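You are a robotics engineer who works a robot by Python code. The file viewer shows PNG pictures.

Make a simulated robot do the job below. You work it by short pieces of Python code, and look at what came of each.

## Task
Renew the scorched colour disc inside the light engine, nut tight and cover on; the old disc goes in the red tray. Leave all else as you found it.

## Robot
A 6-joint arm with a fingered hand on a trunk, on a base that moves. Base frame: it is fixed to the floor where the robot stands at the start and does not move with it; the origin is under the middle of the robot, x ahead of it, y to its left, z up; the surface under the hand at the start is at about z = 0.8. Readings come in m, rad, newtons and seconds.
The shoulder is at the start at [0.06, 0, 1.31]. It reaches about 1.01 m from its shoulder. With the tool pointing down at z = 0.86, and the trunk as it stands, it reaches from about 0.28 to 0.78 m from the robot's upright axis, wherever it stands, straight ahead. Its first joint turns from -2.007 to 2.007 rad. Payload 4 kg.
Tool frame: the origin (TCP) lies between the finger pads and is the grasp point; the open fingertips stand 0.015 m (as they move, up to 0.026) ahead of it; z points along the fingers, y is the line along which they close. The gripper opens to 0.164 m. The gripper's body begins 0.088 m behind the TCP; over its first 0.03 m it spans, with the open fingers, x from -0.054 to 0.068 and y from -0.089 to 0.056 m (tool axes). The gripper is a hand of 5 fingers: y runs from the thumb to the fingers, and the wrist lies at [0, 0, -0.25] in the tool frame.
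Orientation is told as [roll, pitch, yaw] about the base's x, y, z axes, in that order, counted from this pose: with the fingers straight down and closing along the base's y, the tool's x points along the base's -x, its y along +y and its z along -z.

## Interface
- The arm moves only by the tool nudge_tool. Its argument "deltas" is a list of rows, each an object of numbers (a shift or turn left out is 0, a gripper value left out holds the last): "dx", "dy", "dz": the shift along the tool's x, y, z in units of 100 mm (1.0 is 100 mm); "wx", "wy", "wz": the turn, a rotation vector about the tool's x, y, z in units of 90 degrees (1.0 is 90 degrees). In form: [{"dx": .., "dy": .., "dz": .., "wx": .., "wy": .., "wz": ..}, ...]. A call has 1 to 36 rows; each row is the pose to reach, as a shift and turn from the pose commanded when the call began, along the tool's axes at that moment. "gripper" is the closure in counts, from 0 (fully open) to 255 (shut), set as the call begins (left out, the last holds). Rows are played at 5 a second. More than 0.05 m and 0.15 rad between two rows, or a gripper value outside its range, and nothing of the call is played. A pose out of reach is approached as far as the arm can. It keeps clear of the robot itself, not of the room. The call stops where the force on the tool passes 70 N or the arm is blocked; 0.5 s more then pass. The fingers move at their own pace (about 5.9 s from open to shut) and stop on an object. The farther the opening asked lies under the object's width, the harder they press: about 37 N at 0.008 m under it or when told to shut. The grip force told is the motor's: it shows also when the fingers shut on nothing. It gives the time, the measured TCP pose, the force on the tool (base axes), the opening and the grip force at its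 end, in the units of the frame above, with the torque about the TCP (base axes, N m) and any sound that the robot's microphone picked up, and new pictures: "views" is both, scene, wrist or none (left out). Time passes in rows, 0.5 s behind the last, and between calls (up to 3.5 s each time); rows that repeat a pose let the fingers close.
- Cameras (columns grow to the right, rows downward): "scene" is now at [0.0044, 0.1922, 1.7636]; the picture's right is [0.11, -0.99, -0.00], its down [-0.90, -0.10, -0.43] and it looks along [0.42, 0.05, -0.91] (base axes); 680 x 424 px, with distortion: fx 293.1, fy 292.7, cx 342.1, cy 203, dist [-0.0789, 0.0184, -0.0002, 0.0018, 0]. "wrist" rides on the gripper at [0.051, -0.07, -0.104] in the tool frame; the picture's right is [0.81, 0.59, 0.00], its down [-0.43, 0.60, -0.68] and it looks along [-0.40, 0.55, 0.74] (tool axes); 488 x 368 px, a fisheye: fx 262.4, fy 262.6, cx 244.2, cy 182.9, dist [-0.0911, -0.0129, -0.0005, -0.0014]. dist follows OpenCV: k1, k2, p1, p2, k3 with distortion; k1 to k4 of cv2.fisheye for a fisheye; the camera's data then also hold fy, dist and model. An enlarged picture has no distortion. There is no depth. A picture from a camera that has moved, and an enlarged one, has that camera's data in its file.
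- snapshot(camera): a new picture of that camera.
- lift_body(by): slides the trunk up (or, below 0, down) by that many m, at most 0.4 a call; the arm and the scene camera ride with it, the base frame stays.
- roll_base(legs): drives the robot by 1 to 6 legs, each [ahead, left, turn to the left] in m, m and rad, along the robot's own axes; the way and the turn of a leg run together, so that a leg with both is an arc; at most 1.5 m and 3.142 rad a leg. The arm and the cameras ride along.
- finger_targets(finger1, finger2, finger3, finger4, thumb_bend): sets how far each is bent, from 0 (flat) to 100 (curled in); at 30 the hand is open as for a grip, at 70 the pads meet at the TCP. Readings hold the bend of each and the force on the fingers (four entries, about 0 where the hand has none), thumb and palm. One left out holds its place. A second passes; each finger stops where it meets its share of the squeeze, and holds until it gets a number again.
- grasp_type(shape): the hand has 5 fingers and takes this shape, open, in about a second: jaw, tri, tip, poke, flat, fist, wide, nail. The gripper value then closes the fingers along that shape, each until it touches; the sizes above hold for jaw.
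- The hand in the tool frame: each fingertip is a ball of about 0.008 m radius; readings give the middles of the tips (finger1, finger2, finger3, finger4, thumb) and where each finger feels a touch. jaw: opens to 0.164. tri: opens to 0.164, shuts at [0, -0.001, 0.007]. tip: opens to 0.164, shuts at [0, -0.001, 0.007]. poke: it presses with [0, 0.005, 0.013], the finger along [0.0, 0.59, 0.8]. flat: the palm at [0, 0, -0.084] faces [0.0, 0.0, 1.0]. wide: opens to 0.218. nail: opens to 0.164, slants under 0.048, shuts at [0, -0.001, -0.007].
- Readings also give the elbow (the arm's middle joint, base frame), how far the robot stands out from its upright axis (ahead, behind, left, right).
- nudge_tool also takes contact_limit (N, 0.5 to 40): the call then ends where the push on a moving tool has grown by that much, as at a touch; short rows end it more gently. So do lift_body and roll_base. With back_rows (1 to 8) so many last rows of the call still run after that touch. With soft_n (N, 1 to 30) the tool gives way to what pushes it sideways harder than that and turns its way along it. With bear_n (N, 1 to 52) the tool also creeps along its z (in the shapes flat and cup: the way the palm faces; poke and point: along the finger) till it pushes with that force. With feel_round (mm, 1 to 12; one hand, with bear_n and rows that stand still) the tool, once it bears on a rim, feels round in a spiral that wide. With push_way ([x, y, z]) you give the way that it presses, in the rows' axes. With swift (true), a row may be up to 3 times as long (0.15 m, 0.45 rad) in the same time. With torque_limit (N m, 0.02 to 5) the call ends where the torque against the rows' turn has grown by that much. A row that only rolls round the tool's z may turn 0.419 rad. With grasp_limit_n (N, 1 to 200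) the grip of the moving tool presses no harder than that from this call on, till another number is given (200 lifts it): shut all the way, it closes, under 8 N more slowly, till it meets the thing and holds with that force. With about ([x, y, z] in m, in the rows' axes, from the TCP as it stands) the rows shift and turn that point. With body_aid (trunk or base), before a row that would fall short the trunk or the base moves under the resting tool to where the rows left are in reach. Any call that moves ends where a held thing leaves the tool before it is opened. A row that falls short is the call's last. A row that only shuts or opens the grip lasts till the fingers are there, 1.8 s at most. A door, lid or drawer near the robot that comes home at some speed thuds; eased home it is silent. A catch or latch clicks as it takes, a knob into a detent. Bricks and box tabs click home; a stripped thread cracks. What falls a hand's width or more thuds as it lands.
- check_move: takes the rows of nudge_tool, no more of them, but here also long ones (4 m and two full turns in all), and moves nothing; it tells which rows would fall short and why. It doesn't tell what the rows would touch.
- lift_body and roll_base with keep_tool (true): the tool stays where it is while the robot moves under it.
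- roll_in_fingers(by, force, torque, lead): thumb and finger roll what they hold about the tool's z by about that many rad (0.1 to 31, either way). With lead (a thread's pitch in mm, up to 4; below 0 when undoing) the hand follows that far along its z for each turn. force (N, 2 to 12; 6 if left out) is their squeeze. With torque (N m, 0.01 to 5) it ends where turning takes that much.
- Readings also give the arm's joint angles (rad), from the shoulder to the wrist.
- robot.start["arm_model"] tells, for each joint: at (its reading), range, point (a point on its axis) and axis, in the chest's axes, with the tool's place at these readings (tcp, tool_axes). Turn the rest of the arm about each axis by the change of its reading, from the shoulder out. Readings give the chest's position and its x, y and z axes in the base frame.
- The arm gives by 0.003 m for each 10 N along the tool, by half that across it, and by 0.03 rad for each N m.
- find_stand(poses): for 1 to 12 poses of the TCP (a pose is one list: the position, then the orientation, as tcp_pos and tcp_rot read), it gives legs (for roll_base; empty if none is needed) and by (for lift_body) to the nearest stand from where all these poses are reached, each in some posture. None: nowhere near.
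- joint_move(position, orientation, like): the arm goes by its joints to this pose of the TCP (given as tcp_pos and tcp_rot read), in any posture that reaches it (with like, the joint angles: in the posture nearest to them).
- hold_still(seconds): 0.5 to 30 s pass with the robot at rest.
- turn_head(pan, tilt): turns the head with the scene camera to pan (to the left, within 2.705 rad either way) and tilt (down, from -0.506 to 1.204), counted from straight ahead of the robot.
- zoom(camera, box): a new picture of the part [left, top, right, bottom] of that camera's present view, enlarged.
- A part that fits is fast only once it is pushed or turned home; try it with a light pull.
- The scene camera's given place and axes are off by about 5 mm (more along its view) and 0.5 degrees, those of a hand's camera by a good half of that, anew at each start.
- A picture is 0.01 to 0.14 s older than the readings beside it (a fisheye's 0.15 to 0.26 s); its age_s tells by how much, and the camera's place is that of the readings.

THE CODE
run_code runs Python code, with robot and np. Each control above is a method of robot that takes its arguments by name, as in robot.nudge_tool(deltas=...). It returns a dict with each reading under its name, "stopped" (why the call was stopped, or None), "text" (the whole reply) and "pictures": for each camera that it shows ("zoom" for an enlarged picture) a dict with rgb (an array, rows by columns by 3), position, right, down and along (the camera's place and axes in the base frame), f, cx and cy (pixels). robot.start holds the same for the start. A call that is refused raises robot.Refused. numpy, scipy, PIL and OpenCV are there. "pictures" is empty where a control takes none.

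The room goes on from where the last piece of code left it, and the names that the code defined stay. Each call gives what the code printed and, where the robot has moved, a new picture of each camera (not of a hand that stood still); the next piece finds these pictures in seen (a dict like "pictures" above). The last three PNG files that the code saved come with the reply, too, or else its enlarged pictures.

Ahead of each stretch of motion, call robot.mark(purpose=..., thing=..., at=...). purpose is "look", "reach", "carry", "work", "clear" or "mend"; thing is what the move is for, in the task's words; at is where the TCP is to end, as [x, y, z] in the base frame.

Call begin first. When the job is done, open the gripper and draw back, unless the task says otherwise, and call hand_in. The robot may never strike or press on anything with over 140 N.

Request:
begin()

```text
The code runs in /workdir/runs/start0.
time_s: 0.0
tcp_pos: [0.462, -0.2029, 0.9943]
tcp_rot: [0.0, 0.004, 0.002]
force: [0.6, -0.9, -0.1]
torque: [0.0, -0.02, -0.01]
width: 0.1638
grasp_force: 0.0
shape: jaw
bend: [30.0, 30.0, 30.0, 30.0, 30.0]
finger forces: [0.0, 0.1, 0.1, 0.1, 0.0, 0.0]
fingertips: [[0.085, -0.0277, 0.0077], [0.0527, 0.0731, 0.0072], [-0.0529, 0.073, 0.0076], [-0.0846, -0.028, 0.0073], [0.0002, -0.0899, 0.0064]]
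joint angles: [0.466, 0.574, 0.0, 2.08, 0.0, 0.489, -2.037]
elbow: [0.2591, -0.1007, 1.5839]
trunk travel left (down, up): [-0.838, 0.152]
robot x, y, heading: [0.0008, 0.0016, 0.001]
stands out: [0.558, 0.308, 0.308, 0.308]
chest position: [0.0023, 0.0006, 1.3095]
chest axes: [[1.0, 0.0, -0.0013], [0.0, 1.0, 0.0], [0.0013, 0.0, 1.0]]
head pan, tilt: [0.106, 1.131]
at 0 s; pictures: scene, wrist
```

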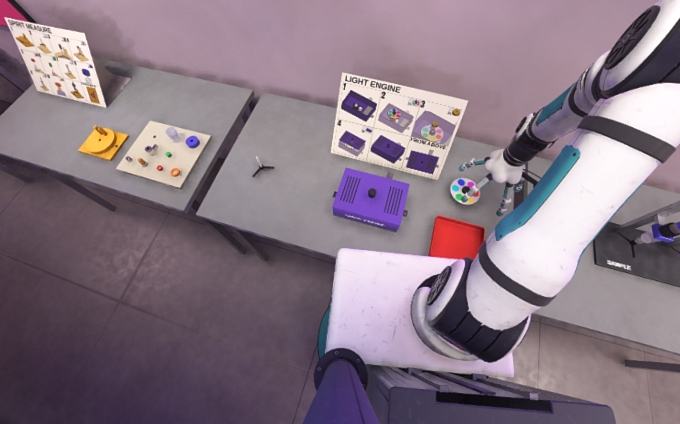

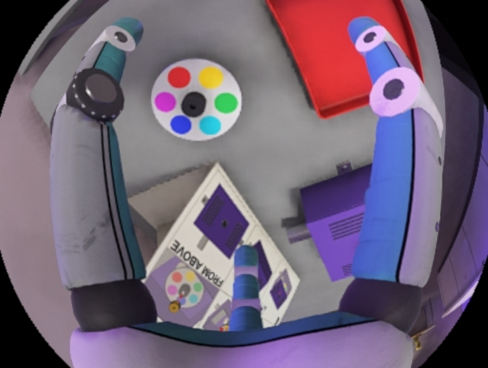

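```python
from PIL import Image
import json
def save(p,name,s=1):
    im=Image.fromarray(np.asarray(p['rgb']).astype(np.uint8))
    if s!=1: im=im.resize((int(im.width*s),int(im.height*s)),Image.LANCZOS)
    im.save(name)
r=robot.zoom(camera='scene',box=[325,65,475,185]); zc=r['pictures']['zoom']; save(zc,'card.png',1.5)
print(r['text']); print({k:v for k,v in zc.items() if k!='rgb'}, zc['rgb'].shape)
r=robot.zoom(camera='scene',box=[320,155,430,240]); ze=r['pictures']['zoom']; save(ze,'eng.png',1.5)
r=robot.zoom(camera='scene',box=[410,160,520,270]); zd=r['pictures']['zoom']; save(zd,'disc.png',1.5)
print(robot.start.keys()); print(robot.start['arm_model'])
```

```text
3.40 times; it has an f, cx and cy of its own
{'position': array([0.0044, 0.1922, 1.7636]), 'right': array([ 1.066e-01, -9.943e-01, -1.000e-04]), 'down': array([-0.9   , -0.0964, -0.4251]), 'along': array([ 0.4227,  0.0454, -0.9051]), 'f': 997.1, 'cx': 137.0, 'cy': 484.6, 'age_s': 0.036} (423, 680, 3)
dict_keys(['stopped', 'text', 'time_s', 'tcp_pos', 'tcp_rot', 'force', 'torque', 'width', 'grasp_force', 'shape', 'bend', 'finger forces', 'fingertips', 'joint angles', 'elbow', 'trunk travel left (down, up)', 'robot x, y, heading', 'stands out', 'chest position', 'chest axes', 'head pan, tilt', 'pictures', 'arm_model'])
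{'at': [0.4667, 0.57369, 0.0, 2.07973, 0.00017, 0.48782, -2.0375], 'range': [[-1.95477, 1.95477], [-0.31416, 2.70526], [0.0, 0.0], [0.03491, 2.56563], [-2.86234, 2.86234], [-1.41372, 1.41372], [-3.00197, 3.00197]], 'point': [[0.0584, 0.0, -0.0996], [0.0583, 0.0, 0.0004], [0.1095, -0.0259, 0.0894], [0.2582, -0.1009, 0.2758], [0.3432, -0.1437, 0.1799], [0.4587, -0.2017, -0.0627], [0.4588, -0.2017, -0.1327]], 'axis': [[0.0013, 0.0, -1.0], [0.4499, 0.8931, 0.0006], [0.0, 0.0, 0.0], [0.4499, 0.8931, 0.0006], [0.42, -0.211, -0.8827], [0.45, 0.893, 0.0007], [0.0015, 0.0, -1.0]], 'slides': [False, False, False, False, False, False, False], 'tcp': [0.459, -0.2017, -0.3127], 'tool_axes': [[-1.0, 0.0, -0.0015], [0.0, 1.0, 0.0], [0.0015, 0.0, -1.0]]}
at 0 s; pictures: card.png, eng.png, disc.png
```

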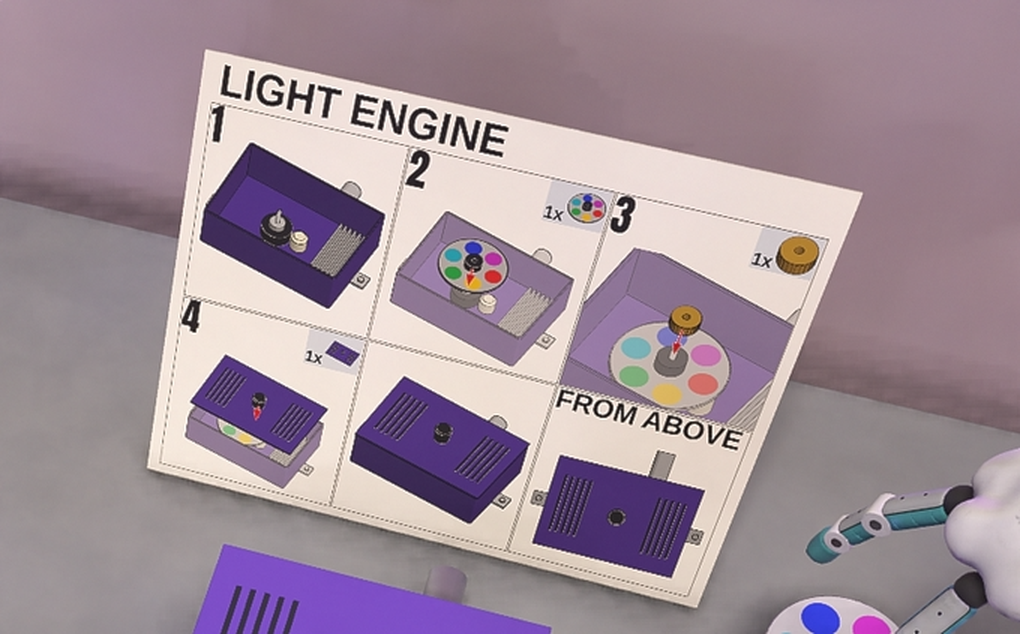

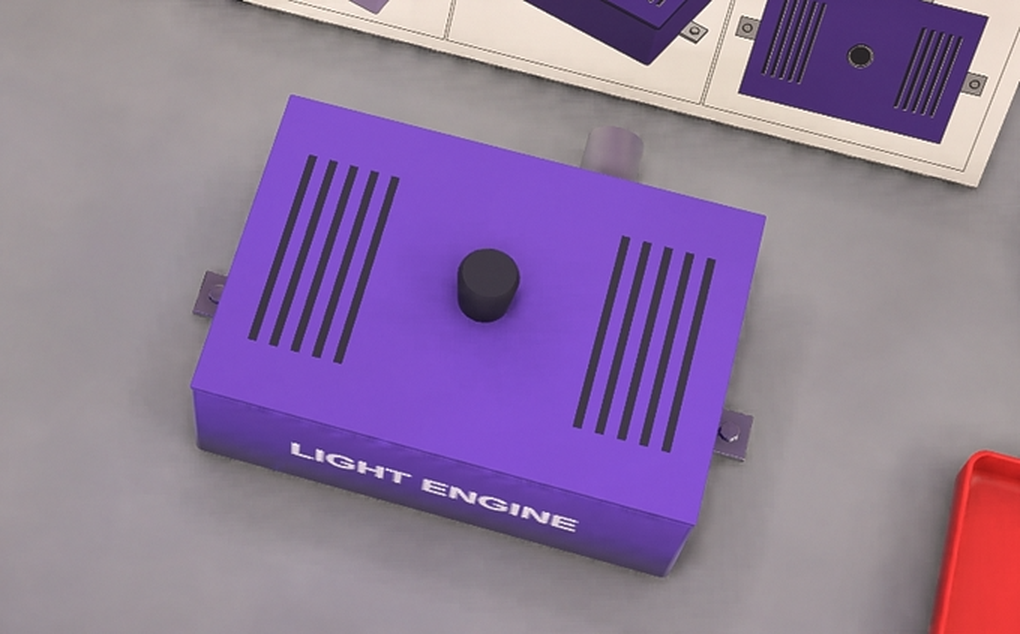

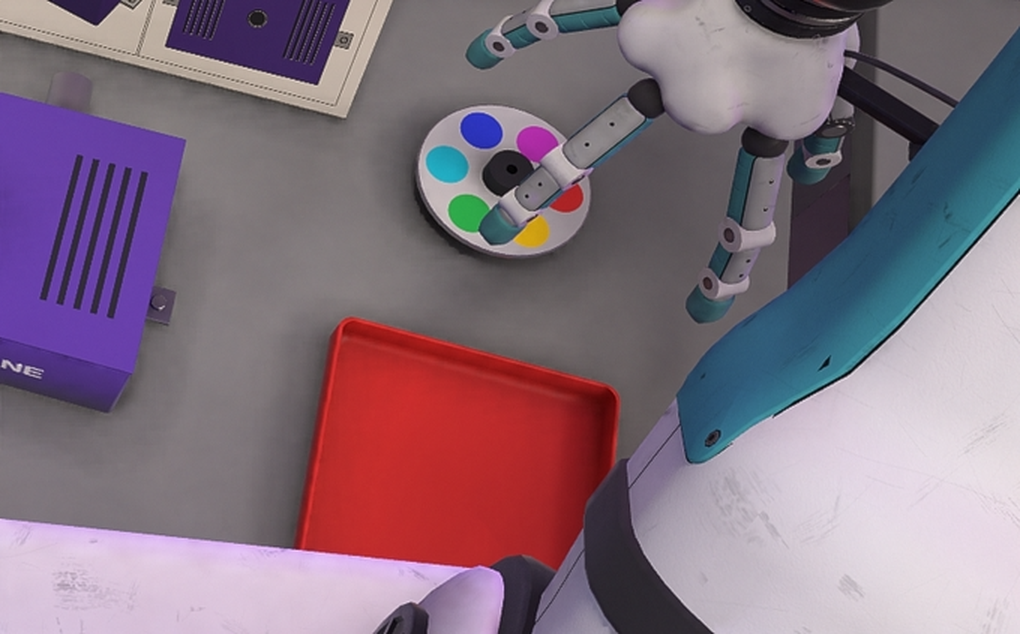

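```python
r=robot.zoom(camera='scene',box=[335,80,420,135]); save(r['pictures']['zoom'],'c1.png',1.6); print(r['text'])
r=robot.zoom(camera='scene',box=[395,95,475,150]); save(r['pictures']['zoom'],'c2.png',1.6)
r=robot.zoom(camera='scene',box=[330,120,415,175]); save(r['pictures']['zoom'],'c3.png',1.6)
```

```text
7.43 times; it has an f, cx and cy of its own
at 0 s; pictures: c1.png, c2.png, c3.png
```

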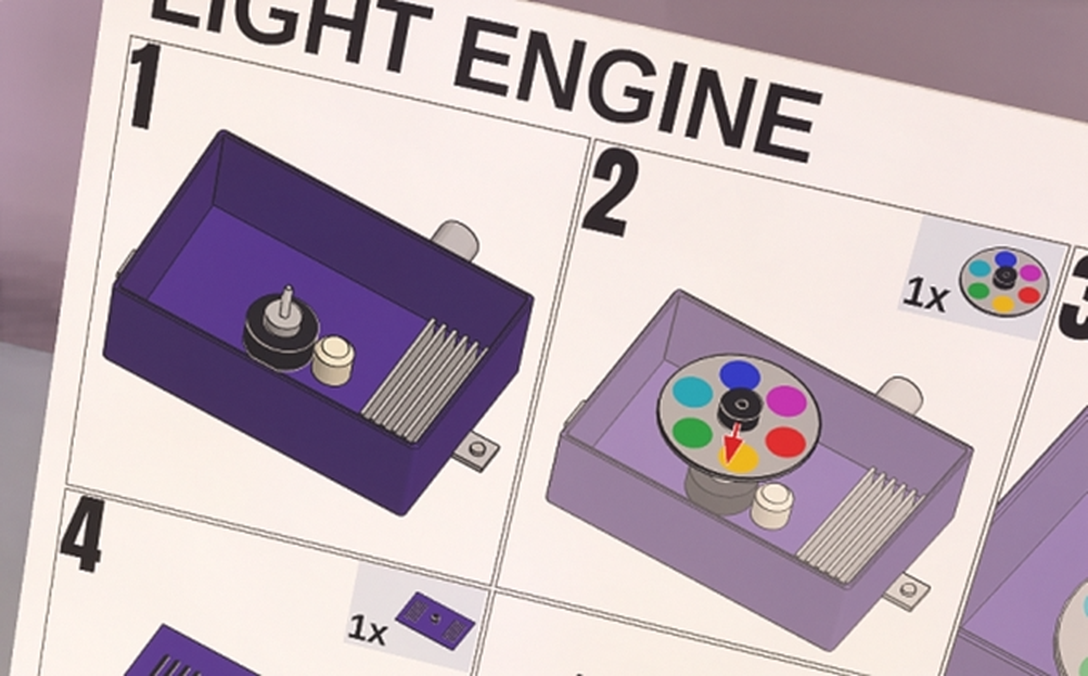

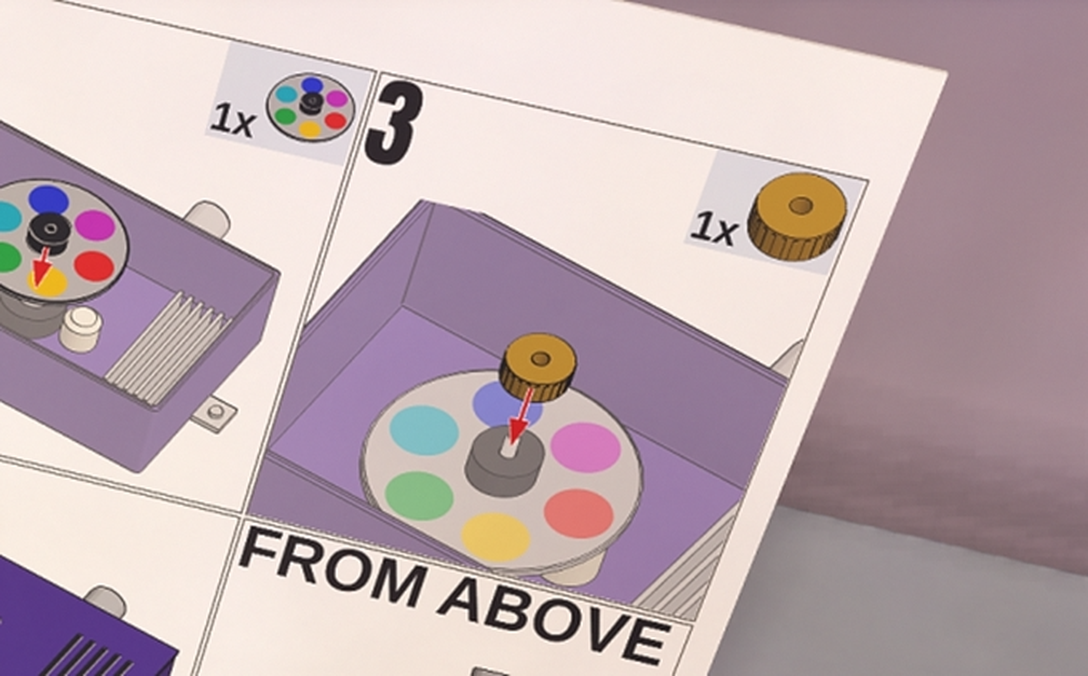

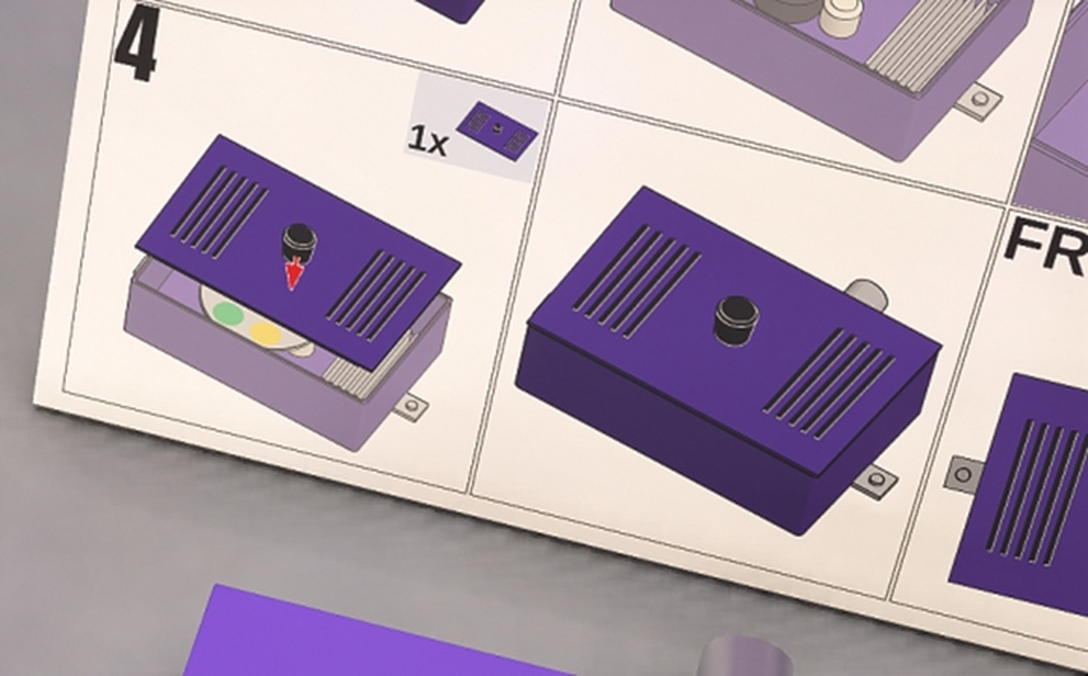

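```python
r=robot.zoom(camera='wrist',box=[135,45,260,155]); wd=r['pictures']['zoom']; save(wd,'w1.png',2); print(r['text'],{k:v for k,v in wd.items() if k!='rgb'})
r=robot.zoom(camera='wrist',box=[260,140,400,300]); we=r['pictures']['zoom']; save(we,'w2.png',2)
r=robot.zoom(camera='scene',box=[190,100,370,260]); zl=r['pictures']['zoom']; save(zl,'w3.png',1.5)
print({k:v for k,v in robot.start['pictures']['wrist'].items() if k!='rgb'})
print({k:v for k,v in robot.start['pictures']['scene'].items() if k!='rgb'})
```

```text
3.12 times; it has an f, cx and cy of its own {'position': array([ 0.4128, -0.2727,  1.0997]), 'right': array([-0.8086,  0.5883,  0.001 ]), 'down': array([0.4334, 0.5946, 0.6772]), 'along': array([ 0.3978,  0.5481, -0.7358]), 'f': 818.1, 'cx': 431.5, 'cy': 559.9, 'age_s': 0.212}
{'position': array([ 0.4128, -0.2727,  1.0997]), 'right': array([-0.8086,  0.5883,  0.001 ]), 'down': array([0.4334, 0.5946, 0.6772]), 'along': array([ 0.3978,  0.5481, -0.7358]), 'f': 262.4, 'cx': 244.2, 'cy': 182.9, 'fy': 262.6, 'dist': array([-0.0911, -0.0129, -0.0005, -0.0014]), 'model': 'fisheye', 'age_s': 0.212}
{'position': array([0.0044, 0.1922, 1.7636]), 'right': array([ 1.066e-01, -9.943e-01, -1.000e-04]), 'down': array([-0.9   , -0.0964, -0.4251]), 'along': array([ 0.4227,  0.0454, -0.9051]), 'f': 293.1, 'cx': 342.1, 'cy': 203.0, 'fy': 292.7, 'dist': array([-0.0789,  0.0184, -0.0002,  0.0018,  0.    ]), 'model': 'radial', 'age_s': 0.036}
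at 0 s; pictures: w1.png, w2.png, w3.png
```

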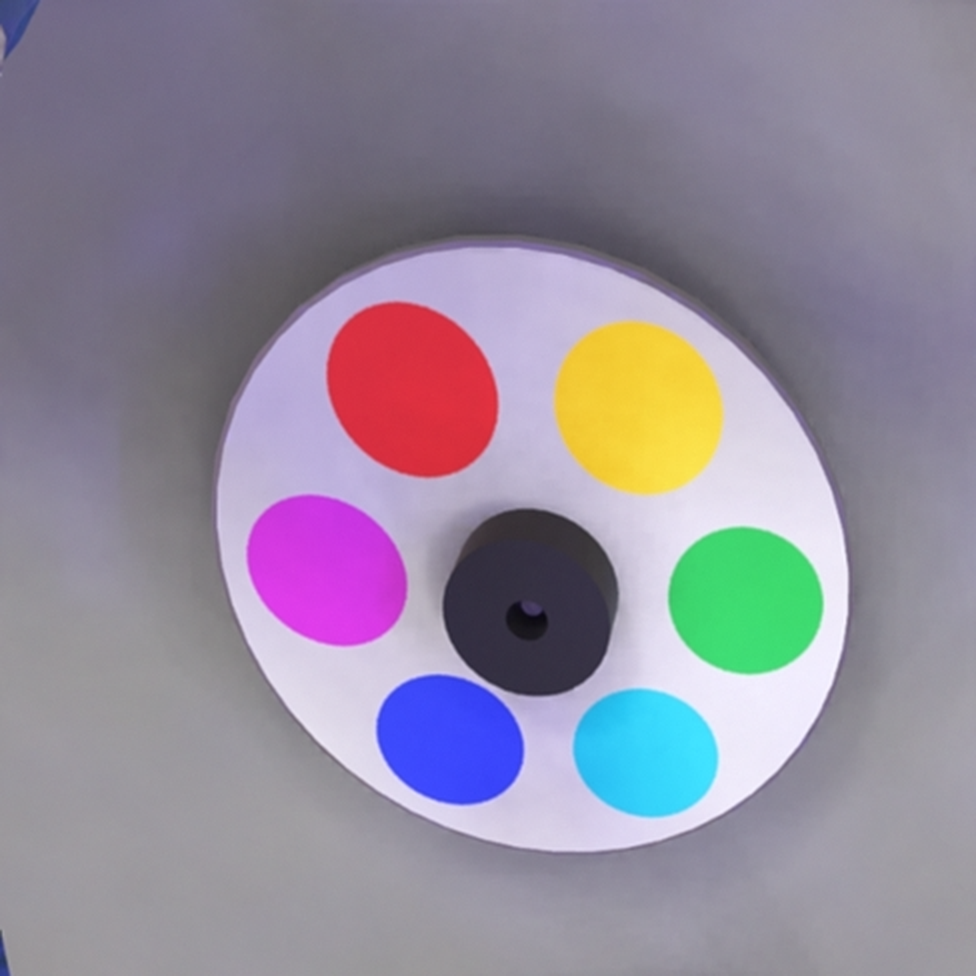

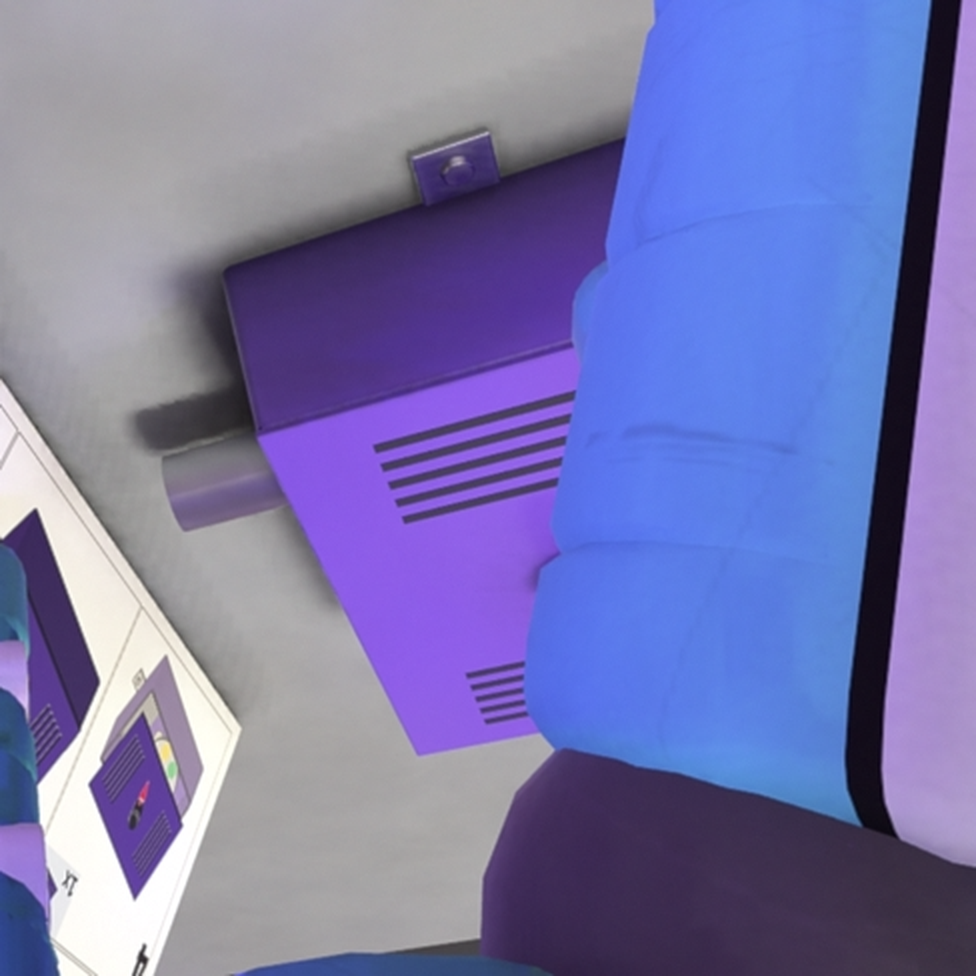

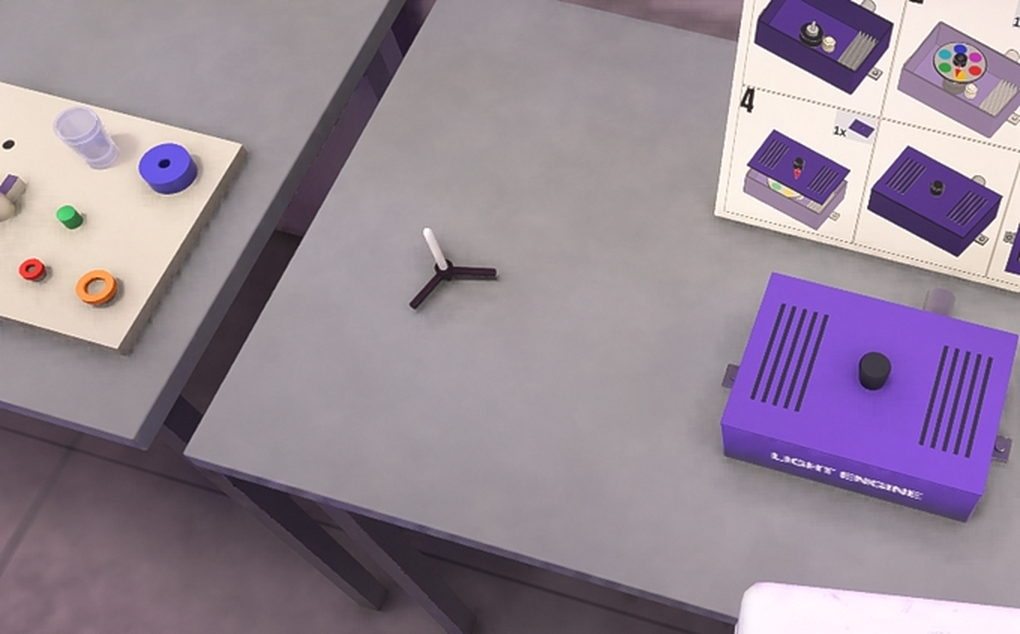

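```python
import cv2
from scipy.spatial.transform import Rotation as Rot
def camR(p):
    M=np.array([p['right'],p['down'],p['along']]).T
    u,s,vt=np.linalg.svd(M); return u@vt
def ray(p,u,v):
    fx=p['f']; fy=p.get('fy',fx)
    K=np.array([[fx,0,p['cx']],[0,fy,p['cy']],[0,0,1.]])
    pt=np.array([[[u,v]]],float)
    if p.get('model')=='fisheye': x,y=cv2.fisheye.undistortPoints(pt,K,np.array(p['dist'],float))[0,0]
    elif p.get('dist') is not None: x,y=cv2.undistortPointsIter(pt,K,np.array(p['dist'],float),None,None,(3,100,1e-9))[0,0]
    else: x,y=(u-p['cx'])/fx,(v-p['cy'])/fy
    d=camR(p)@np.array([x,y,1.]); return np.array(p['position'],float),d/np.linalg.norm(d)
def onz(p,u,v,z):
    o,d=ray(p,u,v); return o+d*(z-o[2])/d[2]
def tri(*rays):
    A=np.zeros((3,3)); b=np.zeros(3)
    for o,d in rays:
        M=np.eye(3)-np.outer(d,d); A+=M; b+=M@o
    x=np.linalg.solve(A,b)
    return x,[round(float(np.linalg.norm(np.cross(x-o,d))),4) for o,d in rays]
def proj(p,X):
    X=np.atleast_2d(np.array(X,float)); c=(X-p['position'])@camR(p)
    fx=p['f']; fy=p.get('fy',fx)
    K=np.array([[fx,0,p['cx']],[0,fy,p['cy']],[0,0,1.]])
    if p.get('model')=='fisheye': return cv2.fisheye.projectPoints(c[None],np.zeros(3),np.zeros(3),K,np.array(p['dist'],float))[0][0]
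    return cv2.projectPoints(c,np.zeros(3),np.zeros(3),K,np.array(p['dist'],float) if p.get('dist') is not None else None)[0][:,0]
np.set_printoptions(precision=4,suppress=True)
print('cover far right',tri(ray(ze,766/1.5,216/1.5),ray(we,258/2,437/2)))
print('cover far left',tri(ray(ze,292/1.5,95/1.5),ray(we,417/2,755/2)))
print('bolt right',tri(ray(ze,731/1.5,432/1.5),ray(we,456/2,171/2)))
print('hub top',tri(ray(zd,512/1.5,169/1.5),ray(wd,526/2,619/2)))
for n,a,b in [('blue',(481,130),(450,739)),('cyan',(447,163),(646,752)),('green',(468,213),(746,600))]:
    print(n,tri(ray(zd,a[0]/1.5,a[1]/1.5),ray(wd,b[0]/2,b[1]/2)))
r=robot.zoom(camera='scene',box=[440,170,495,212]); zd2=r['pictures']['zoom']; save(zd2,'a.png',1.5)
r=robot.zoom(camera='wrist',box=[170,82,220,128]); save(r['pictures']['zoom'],'b.png',1.5)
r=robot.zoom(camera='scene',box=[500,130,680,330]); save(r['pictures']['zoom'],'c.png',1.5)
```

```text
cover far right (array([0.5129, 0.012 , 0.8763]), [0.0033, 0.0033])
cover far left (array([0.554 , 0.2381, 0.8785]), [0.0031, 0.0031])
bolt right (array([0.4318, 0.0131, 0.8093]), [0.0034, 0.0034])
hub top (array([ 0.537 , -0.2034,  0.836 ]), [0.0033, 0.0033])
blue (array([ 0.5722, -0.1909,  0.8221]), [0.0032, 0.0032])
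cyan (array([ 0.5435, -0.167 ,  0.8237]), [0.0037, 0.0037])
green (array([ 0.509, -0.179,  0.823]), [0.0037, 0.0037])
at 0 s; pictures: a.png, b.png, c.png
```

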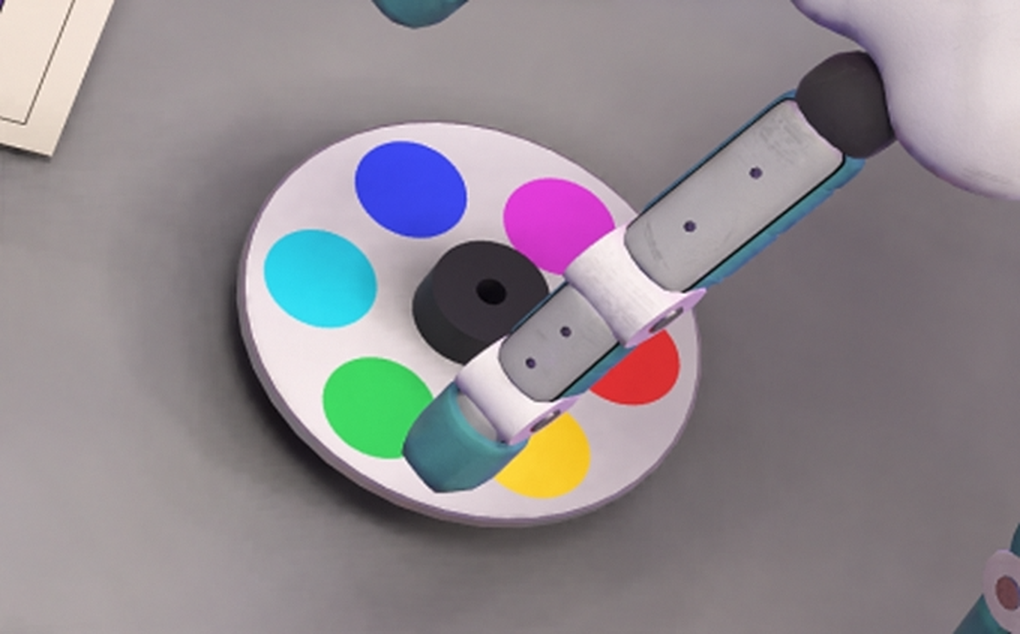

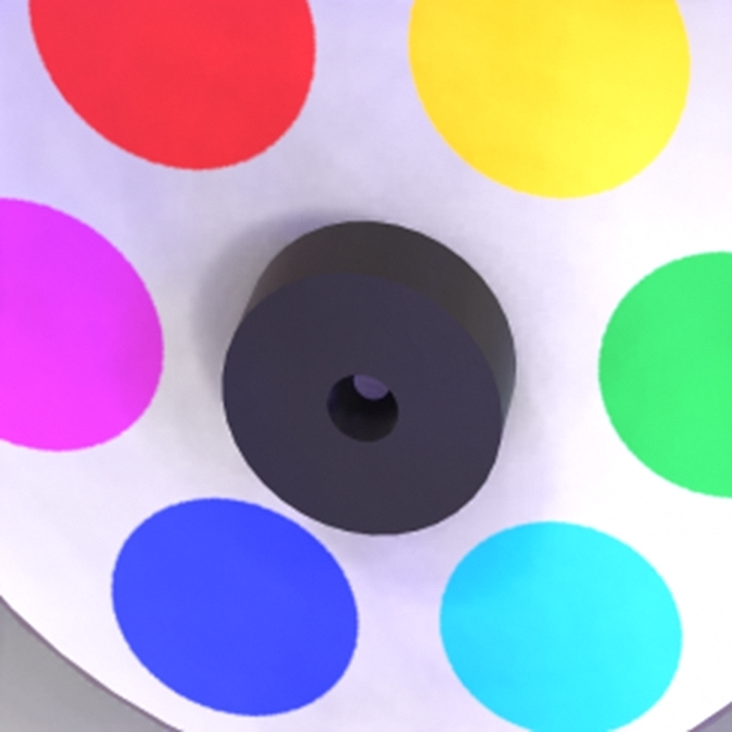

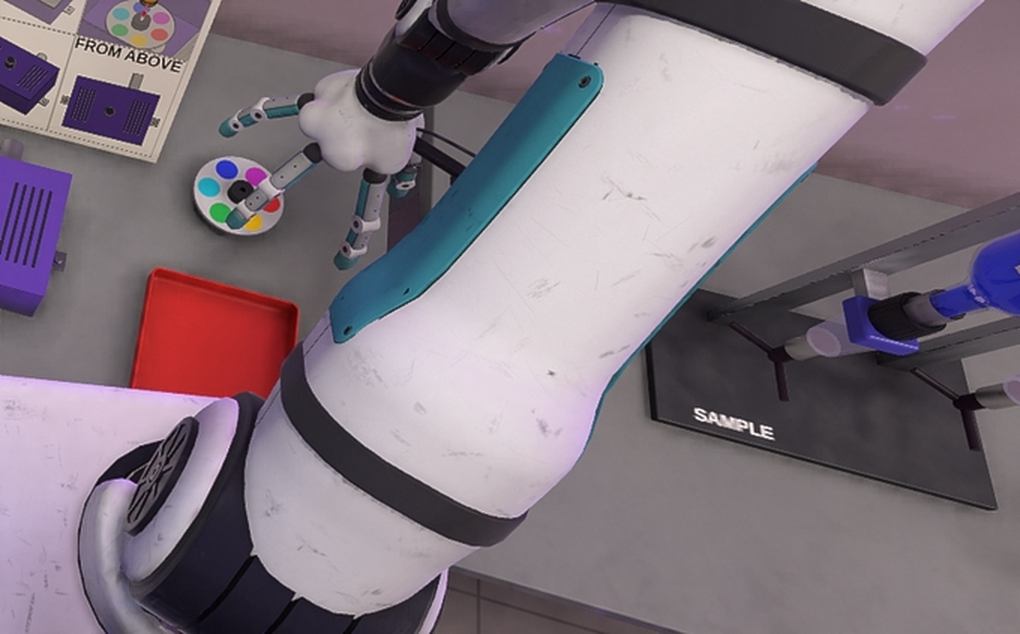

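```python
s0=robot.start['pictures']['scene']; w0=robot.start['pictures']['wrist']
C=[onz(ze,u/1.5,v/1.5,0.875) for u,v in [(292,95),(766,216),(695,523),(191,385)]]
print(np.array(C)); print([np.linalg.norm(C[i]-C[i-1]) for i in range(4)], np.mean(C,0))
e=C[0]-C[1]; print('yaw',np.arctan2(-e[0],e[1]))
for z in (0.89,0.895,0.9,0.905): print(z,onz(ze,489/1.5,272/1.5,z), np.linalg.norm(onz(ze,459/1.5,272/1.5,z)-onz(ze,520/1.5,275/1.5,z)))
print('bottom corners',onz(ze,199/1.5,447/1.5,0.8),onz(ze,668/1.5,577/1.5,0.8))
print('tripod',[onz(zl,u/1.5,v/1.5,0.803) for u,v in [(443,270),(496,272),(413,306)]])
print('table',[onz(zl,u/1.5,v/1.5,0.803) for u,v in [(185,454),(735,618),(437,0)]])
print('card base',[onz(zc,u/1.5,v/1.5,0.803) for u,v in [(148,467),(697,606)]])
print('tray',[onz(zd,u/1.5,v/1.5,0.82) for u,v in [(342,318),(620,388),(297,548)]])
print('tray w',[onz(w0,u,v,0.82) for u,v in [(320,119),(267,0),(424,85)]])
print(robot.start['text'])
```

```text
[[0.5598 0.2384 0.875 ]
 [0.5175 0.0117 0.875 ]
 [0.3606 0.0412 0.875 ]
 [0.4029 0.2681 0.875 ]]
[np.float64(0.15969149883776093), np.float64(0.23059778442380566), np.float64(0.15966902485153137), np.float64(0.23082238700424776)] [0.4602 0.1398 0.875 ]
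yaw -0.18436551643092863
0.89 [0.4664 0.1393 0.89  ] 0.027613199052279946
0.895 [0.4638 0.1396 0.895 ] 0.027455156475286586
0.9 [0.4611 0.1399 0.9   ] 0.027297113898293222
0.905 [0.4585 0.1402 0.905 ] 0.02713907132129983
bottom corners [0.4044 0.2667 0.8   ] [0.3623 0.0404 0.8   ]
tripod [array([0.5726, 0.5704, 0.803 ]), array([0.576 , 0.5172, 0.803 ]), array([0.5287, 0.5904, 0.803 ])]
table [array([0.3513, 0.7627, 0.803 ]), array([0.2524, 0.2393, 0.803 ]), array([0.9249, 0.658 , 0.803 ])]
card base [array([0.6688, 0.3082, 0.803 ]), array([ 0.5896, -0.1096,  0.803 ])]
tray [array([ 0.4325, -0.0972,  0.82  ]), array([ 0.4039, -0.2645,  0.82  ]), array([ 0.2827, -0.0665,  0.82  ])]
tray w [array([ 0.4239, -0.0962,  0.82  ]), array([ 0.3945, -0.2574,  0.82  ]), array([ 0.2532, -0.0666,  0.82  ])]
time_s: 0.0
tcp_pos: [0.462, -0.2029, 0.9943]
tcp_rot: [0.0, 0.004, 0.002]
force: [0.6, -0.9, -0.1]
torque: [0.0, -0.02, -0.01]
width: 0.1638
grasp_force: 0.0
shape: jaw
bend: [30.0, 30.0, 30.0, 30.0, 30.0]
finger forces: [0.0, 0.1, 0.1, 0.1, 0.0, 0.0]
fingertips: [[0.085, -0.0277, 0.0077], [0.0527, 0.0731, 0.0072], [-0.0529, 0.073, 0.0076], [-0.0846, -0.028, 0.0073], [0.0002, -0.0899, 0.0064]]
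joint angles: [0.466, 0.574, 0.0, 2.08, 0.0, 0.489, -2.037]
elbow: [0.2591, -0.1007, 1.5839]
trunk travel left (down, up): [-0.838, 0.152]
robot x, y, heading: [0.0008, 0.0016, 0.001]
stands out: [0.558, 0.308, 0.308, 0.308]
chest position: [0.0023, 0.0006, 1.3095]
chest axes: [[1.0, 0.0, -0.0013], [0.0, 1.0, 0.0], [0.0013, 0.0, 1.0]]
head pan, tilt: [0.106, 1.131]
at 0 s; pictures: none, as the robot has not moved
```

```python
R0=np.diag([-1.,1,-1])
def Rof(rpy): return Rot.from_euler('xyz',rpy).as_matrix()@R0
cmd={'p':np.array(robot.start['tcp_pos'],float),'R':Rof([0,0,0])}
LOG=[]
def show(r):
    print({k:r.get(k) for k in ['stopped','time_s','tcp_pos','tcp_rot','force','torque','width','grasp_force','finger forces']})
    known=('time_s','tcp_','force:','torque:','width','grasp_force','shape','bend','finger forces','fingertips','joint angles','elbow','trunk','robot x','stands out','chest','head pan')
    for l in r['text'].split('\n'):
        if not l.startswith(known): print('   >',l)
def rows_of(poses):
    rows=[]
    for p,R in poses:
        d=cmd['R'].T@(np.array(p)-cmd['p'])*10
        w=Rot.from_matrix(cmd['R'].T@R).as_rotvec()/(np.pi/2)
        rows.append(dict(dx=float(d[0]),dy=float(d[1]),dz=float(d[2]),wx=float(w[0]),wy=float(w[1]),wz=float(w[2])))
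    return rows
def plan(pts,rpy=None,step=0.04,rad=0.04,hold=0,ease=True):
    P=[cmd['p']]+[np.array(p,float) for p in pts]
    D=[P[0]]
    for i in range(1,len(P)-1):
        a,b,c=P[i-1],P[i],P[i+1]
        la,lc=np.linalg.norm(b-a),np.linalg.norm(c-b)
        s=b+(a-b)/la*min(rad,la/2); e=b+(c-b)/lc*min(rad,lc/2)
        for t in np.linspace(0,1,15): D.append((1-t)**2*s+2*t*(1-t)*b+t*t*e)
    D.append(P[-1]); D=np.array(D)
    S=np.r_[0,np.cumsum(np.linalg.norm(np.diff(D,axis=0),axis=1))]; L=S[-1]
    R1=cmd['R'] if rpy is None else Rof(rpy)
    rv=Rot.from_matrix(cmd['R'].T@R1).as_rotvec()
    for n in range(1,37):
        v=np.array([min(1,(i+1)/4,(n-i)/4) if ease else 1 for i in range(n)],float); v/=v.sum()
        if v.max()*L<=step+1e-9 and v.max()*np.linalg.norm(rv)<=0.14: break
    T=np.cumsum(v)
    poses=[(np.array([np.interp(t*L,S,D[:,k]) for k in range(3)]),cmd['R']@Rot.from_rotvec(rv*t).as_matrix()) for t in T]
    return poses+[poses[-1]]*hold
def play(poses,**kw):
    global last
    r=robot.nudge_tool(deltas=rows_of(poses),**kw); last=r
    cmd['p'],cmd['R']=np.array(poses[-1][0]),poses[-1][1]
    show(r); print('   rows',len(poses),'cmd',cmd['p'],'meas-cmd',np.array(r['tcp_pos'])-cmd['p'])
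    LOG.append((cmd['p'].copy(),r))
    return r
def go(pts,rpy=None,step=0.04,rad=0.04,hold=0,ease=True,**kw):
    return play(plan(pts,rpy,step,rad,hold,ease),**kw)
def zoom_at(cam,X,half,name=None,s=2):
    p=robot.snapshot(camera=cam)['pictures'][cam]
    u,v=proj(p,X)[0]; H,W=p['rgb'].shape[:2]
    box=[int(max(0,u-half)),int(max(0,v-half)),int(min(W,u+half)),int(min(H,v+half))]
    z=robot.zoom(camera=cam,box=box)['pictures']['zoom']
    z['cmd_p']=cmd['p'].copy(); z['cmd_R']=cmd['R'].copy()
    if name: save(z,name,s)
    return z
robot.mark(purpose='reach',thing='cover',at=[0.457,0.14,0.95])
r=go([[0.457,0.14,0.994],[0.457,0.14,0.95]],gripper=160,rad=0.08)
print(r['fingertips'],r['joint angles'])
```

```text
{'stopped': None, 'time_s': 3.7, 'tcp_pos': [0.4553, 0.1418, 0.9518], 'tcp_rot': [-0.001, 0.004, 0.002], 'force': [-0.1, -0.7, -0.1], 'torque': [0.02, -0.01, 0.01], 'width': 0.0604, 'grasp_force': 0.0, 'finger forces': [0.1, 0.0, 0.1, 0.0, 0.0, 0.1]}
   > joints allow a turn about the tool's z of: [4.189, -1.745]
   rows 13 cmd [0.457 0.14  0.95 ] meas-cmd [-0.0017  0.0018  0.0018]
[[0.0371, -0.0117, 0.006], [0.0224, 0.0306, 0.0065], [-0.022, 0.031, 0.0058], [-0.037, -0.0122, 0.0073], [-0.0003, -0.038, 0.007]] [-0.34, 0.646, 0.0, 2.145, 0.002, 0.351, -1.234]
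at 4 s; pictures: scene, wrist
```

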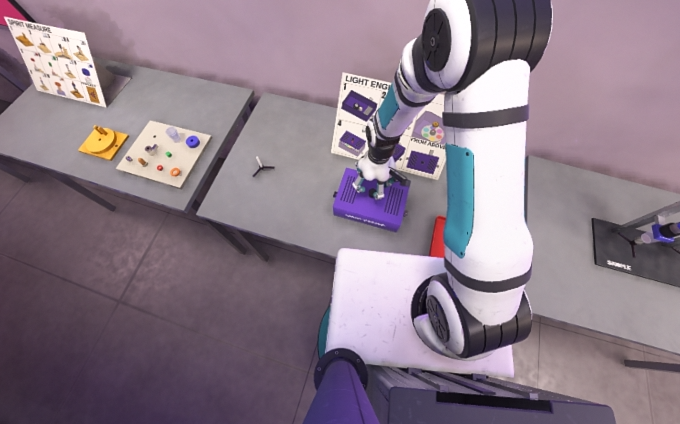

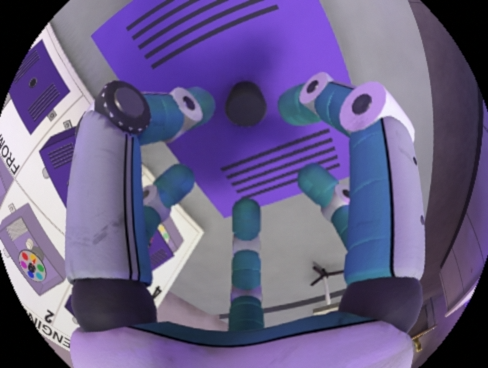

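```python
w1=seen['wrist']; s1=seen['scene']
print(w1['position'],w1['right'],w1['down'],w1['along'], s1['position'])
k1=zoom_at('wrist',[0.457,0.14,0.9],40,'a.png')
k2=robot.zoom(camera='wrist',box=[80,0,370,230])['pictures']['zoom']; save(k2,'b.png',2)
k3=robot.zoom(camera='scene',box=[320,140,430,235])['pictures']['zoom']; save(k3,'c.png',1.5)
print(k1['position'],k2['position'])
```

```text
[0.4056 0.0704 1.0545] [-0.8091  0.5877  0.0013] [0.4337 0.5956 0.6762] [ 0.3966  0.5476 -0.7368] [0.0046 0.1948 1.7633]
[0.4056 0.0704 1.0545] [0.4056 0.0704 1.0545]
at 4 s; pictures: a.png, b.png, c.png
```

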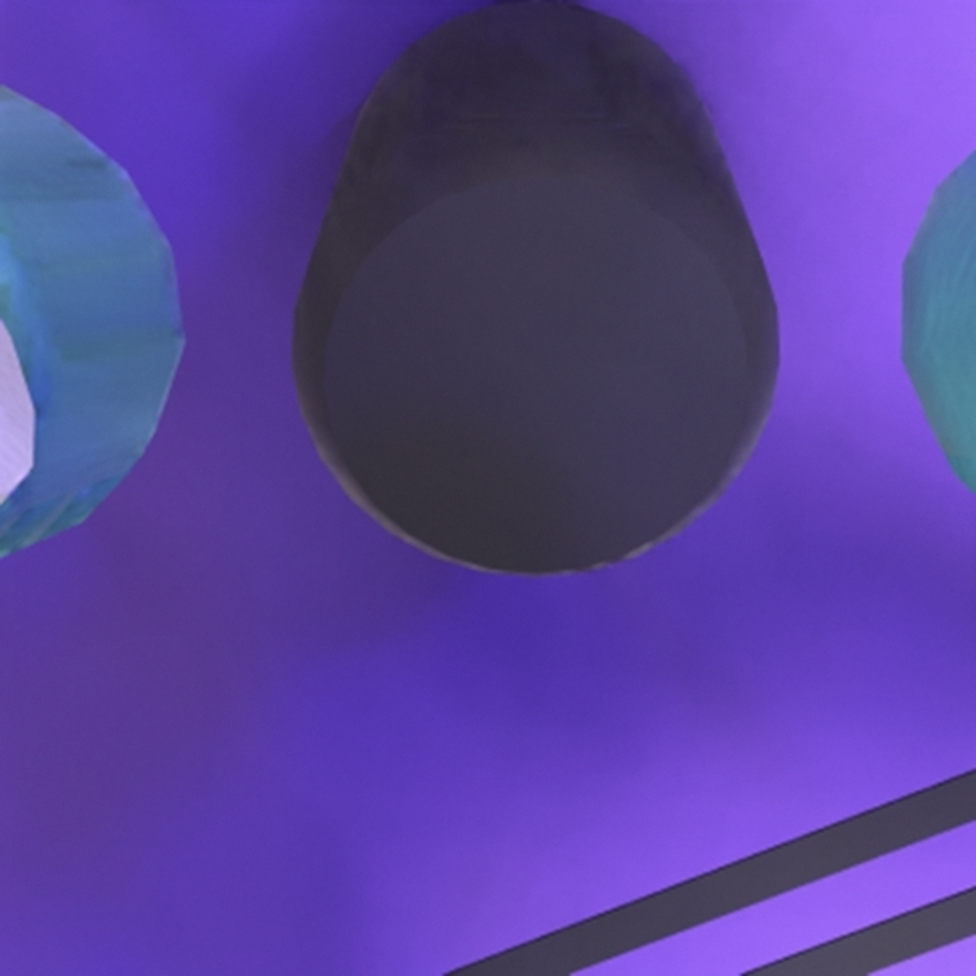

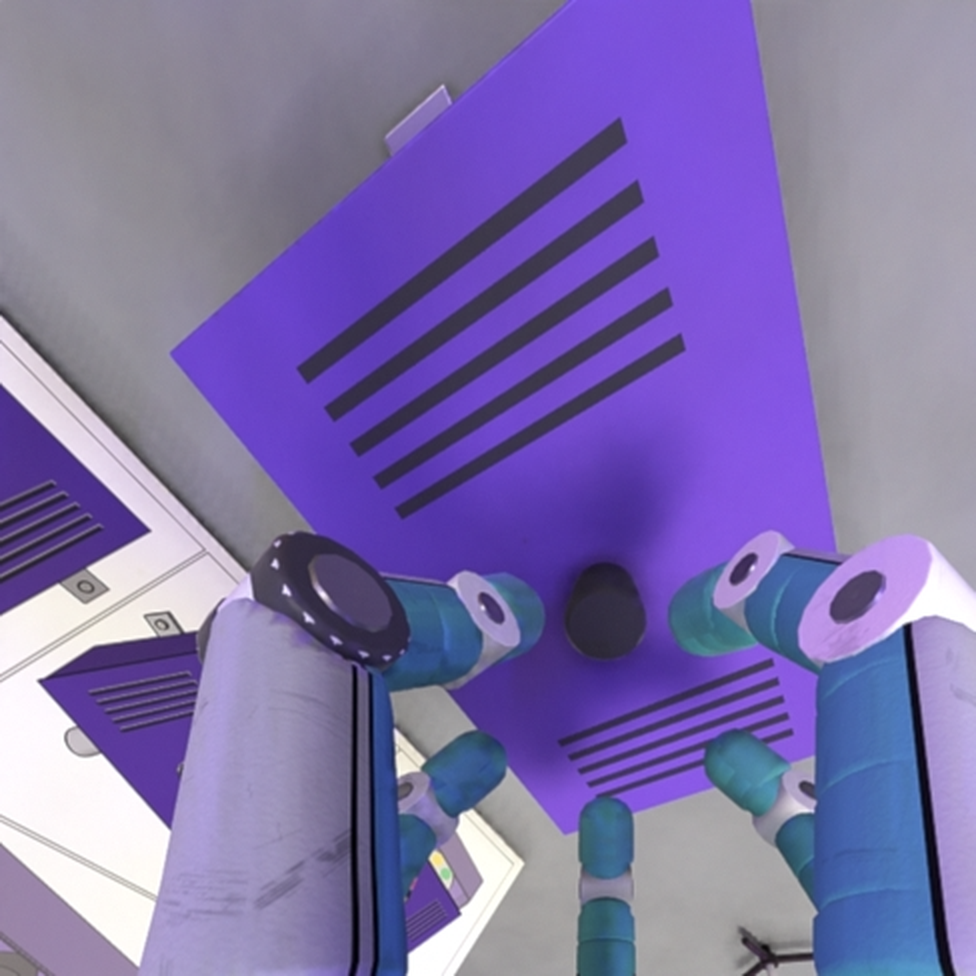

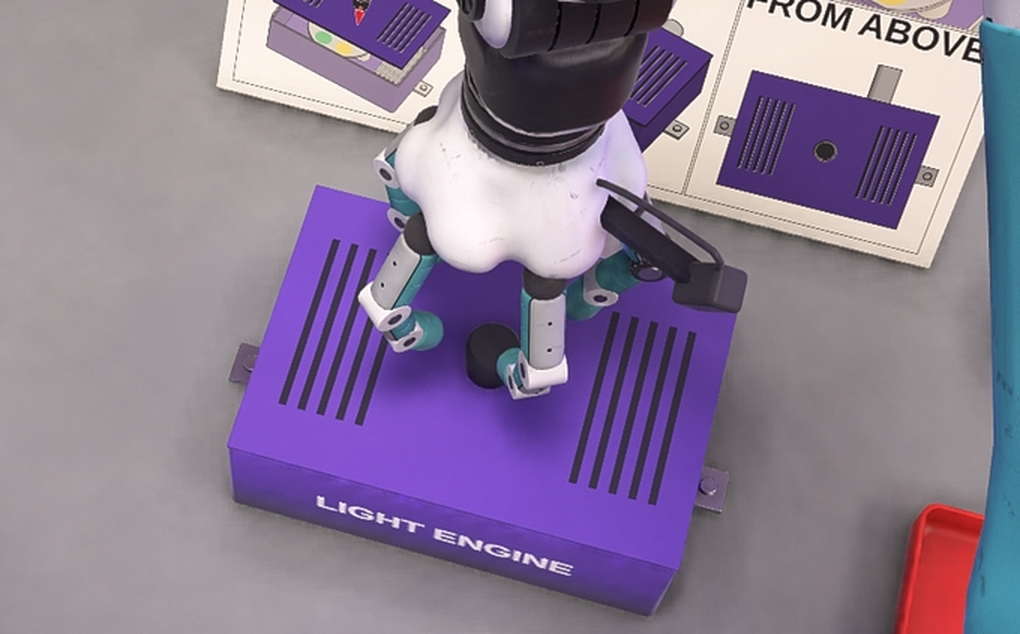

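```python
pairs={'FR':((258,437),(170,354),(766,216)),'FL':((417,755),(566,835),(292,95)),'slit1far':((374.5,449),(302,376),(712,259)),'slit5far':((403.5,521),(399,514),(626,237)),'Lslit5':((467,676),(560,743),(395,177))}
for n,(a,b,c) in pairs.items():
    ra,rb,rc=ray(we,a[0]/2,a[1]/2),ray(k2,b[0]/2,b[1]/2),ray(ze,c[0]/1.5,c[1]/1.5)
    print(n,tri(ra,rb),tri(rb,rc))
print('knob',tri(ray(k1,536/2,372/2),ray(ze,489/1.5,272/1.5)))
for z in (0.87,0.875,0.88):
    a=onz(k2,170/2,354/2,z); b=onz(k2,566/2,835/2,z); c=onz(k2,683/2,342/2,z); d=onz(k2,560/2,743/2,z); e=onz(k2,399/2,514/2,z); f=onz(k2,773/2,662/2,z)
    print(z,np.linalg.norm(a-b),(c+d)/2,(e+f)/2)
for z in (0.895,0.9,0.905): print(z,onz(k1,536/2,376/2,z),np.linalg.norm(onz(k1,292/2,350/2,z-.002)-onz(k1,780/2,350/2,z-.002)))
# fingertips check
def tool2base(p,pt):
    return p['cmd_p']+np.array(pt)@p['cmd_R'].T
print(proj(k2,cmd['p']+np.array(last['fingertips'])@cmd['R'].T)*2)
```

```text
FR (array([0.5075, 0.0074, 0.8775]), [0.0012, 0.0012]) (array([0.4871, 0.0214, 0.9194]), [0.0042, 0.0042])
FL (array([0.5486, 0.2327, 0.878 ]), [0.0017, 0.0017]) (array([0.5574, 0.2392, 0.8708]), [0.0043, 0.0043])
slit1far (array([0.4819, 0.0317, 0.8786]), [0.0011, 0.0011]) (array([0.4445, 0.0509, 0.9625]), [0.0008, 0.0008])
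slit5far (array([0.4888, 0.0708, 0.8791]), [0.0013, 0.0013]) (array([0.4949, 0.0735, 0.8738]), [0.0054, 0.0054])
Lslit5 (array([0.5078, 0.1775, 0.8798]), [0.0016, 0.0016]) (array([0.5184, 0.1855, 0.8682]), [0.0048, 0.0048])
knob (array([0.4556, 0.1375, 0.899 ]), [0.006, 0.006])
0.87 0.2377231252207831 [0.4509 0.1359 0.87  ] [0.451  0.1361 0.87  ]
0.875 0.23128076410368872 [0.4497 0.1341 0.875 ] [0.4498 0.1343 0.875 ]
0.88 0.22483840298659433 [0.4485 0.1323 0.88  ] [0.4486 0.1325 0.88  ]
0.895 [0.4513 0.1358 0.895 ] 0.029006188544333986
0.9 [0.4499 0.1338 0.9   ] 0.028108164131196704
0.905 [0.4484 0.1317 0.905 ] 0.027210139718059426
[[693.9987 625.6941]
 [718.838  757.8747]
 [599.9852 818.4642]
 [475.3184 757.0211]
 [504.8273 626.5772]]
at 4 s; pictures: none, as the robot has not moved
```

```python
from PIL import ImageDraw
k4=robot.zoom(camera='wrist',box=[145,60,345,245])['pictures']['zoom']
tc=np.array([0.051,-0.07,-0.104])
az=np.arctan2(-0.07,0.051)
Rc_tool=R0.T@camR(w1); print(Rc_tool.T, (R0.T@camR(w0)).T)
def toolcam(p,dt=np.zeros(3),dr=np.zeros(3)):
    q=dict(p); M=RCT@Rot.from_rotvec(dr).as_matrix()
    q['position']=tc+dt; q['right'],q['down'],q['along']=M.T; return q
a=np.radians(36); rt=np.array([np.cos(a),np.sin(a),0]); al=np.array([-np.sin(a)*0.6767,np.cos(a)*0.6767,0.7363]); al/=np.linalg.norm(al)
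RCT=np.array([rt,np.cross(al,rt),al]).T; print(RCT.T)
def draw_tips(p,tips,name,s=2,dt=np.zeros(3),dr=np.zeros(3),rad=0.008):
    q=toolcam(p,dt,dr)
    im=Image.fromarray(p['rgb']).resize((p['rgb'].shape[1]*s,p['rgb'].shape[0]*s),Image.LANCZOS); d=ImageDraw.Draw(im)
    for t in tips:
        t=np.array(t); v=t-q['position']; v/=np.linalg.norm(v); e1=np.cross(v,[0,0,1]); e1/=np.linalg.norm(e1); e2=np.cross(v,e1)
        pts=[t+rad*(np.cos(x)*e1+np.sin(x)*e2) for x in np.linspace(0,2*np.pi,40)]
        d.line([tuple((x+.5)*s-.5) for x in proj(q,pts)],fill=(255,255,0))
    im.save(name)
ang=np.radians([-18,54,126,198,270]); rr=0.0384
tips=np.c_[rr*np.cos(ang),rr*np.sin(ang),np.full(5,0.0068)]
draw_tips(k4,tips,'a.png'); print(k4['f'],k4['cx'],k4['cy'])
```

```text
[[ 0.8091  0.5877 -0.0013]
 [-0.4337  0.5956 -0.6761]
 [-0.3966  0.5476  0.7368]] [[ 0.8086  0.5883 -0.001 ]
 [-0.4334  0.5946 -0.6772]
 [-0.3978  0.5481  0.7358]]
[[ 0.809   0.5878  0.    ]
 [-0.4328  0.5957 -0.6767]
 [-0.3977  0.5474  0.7363]]
532.8 241.6 324.5
at 4 s; pictures: a.png
```

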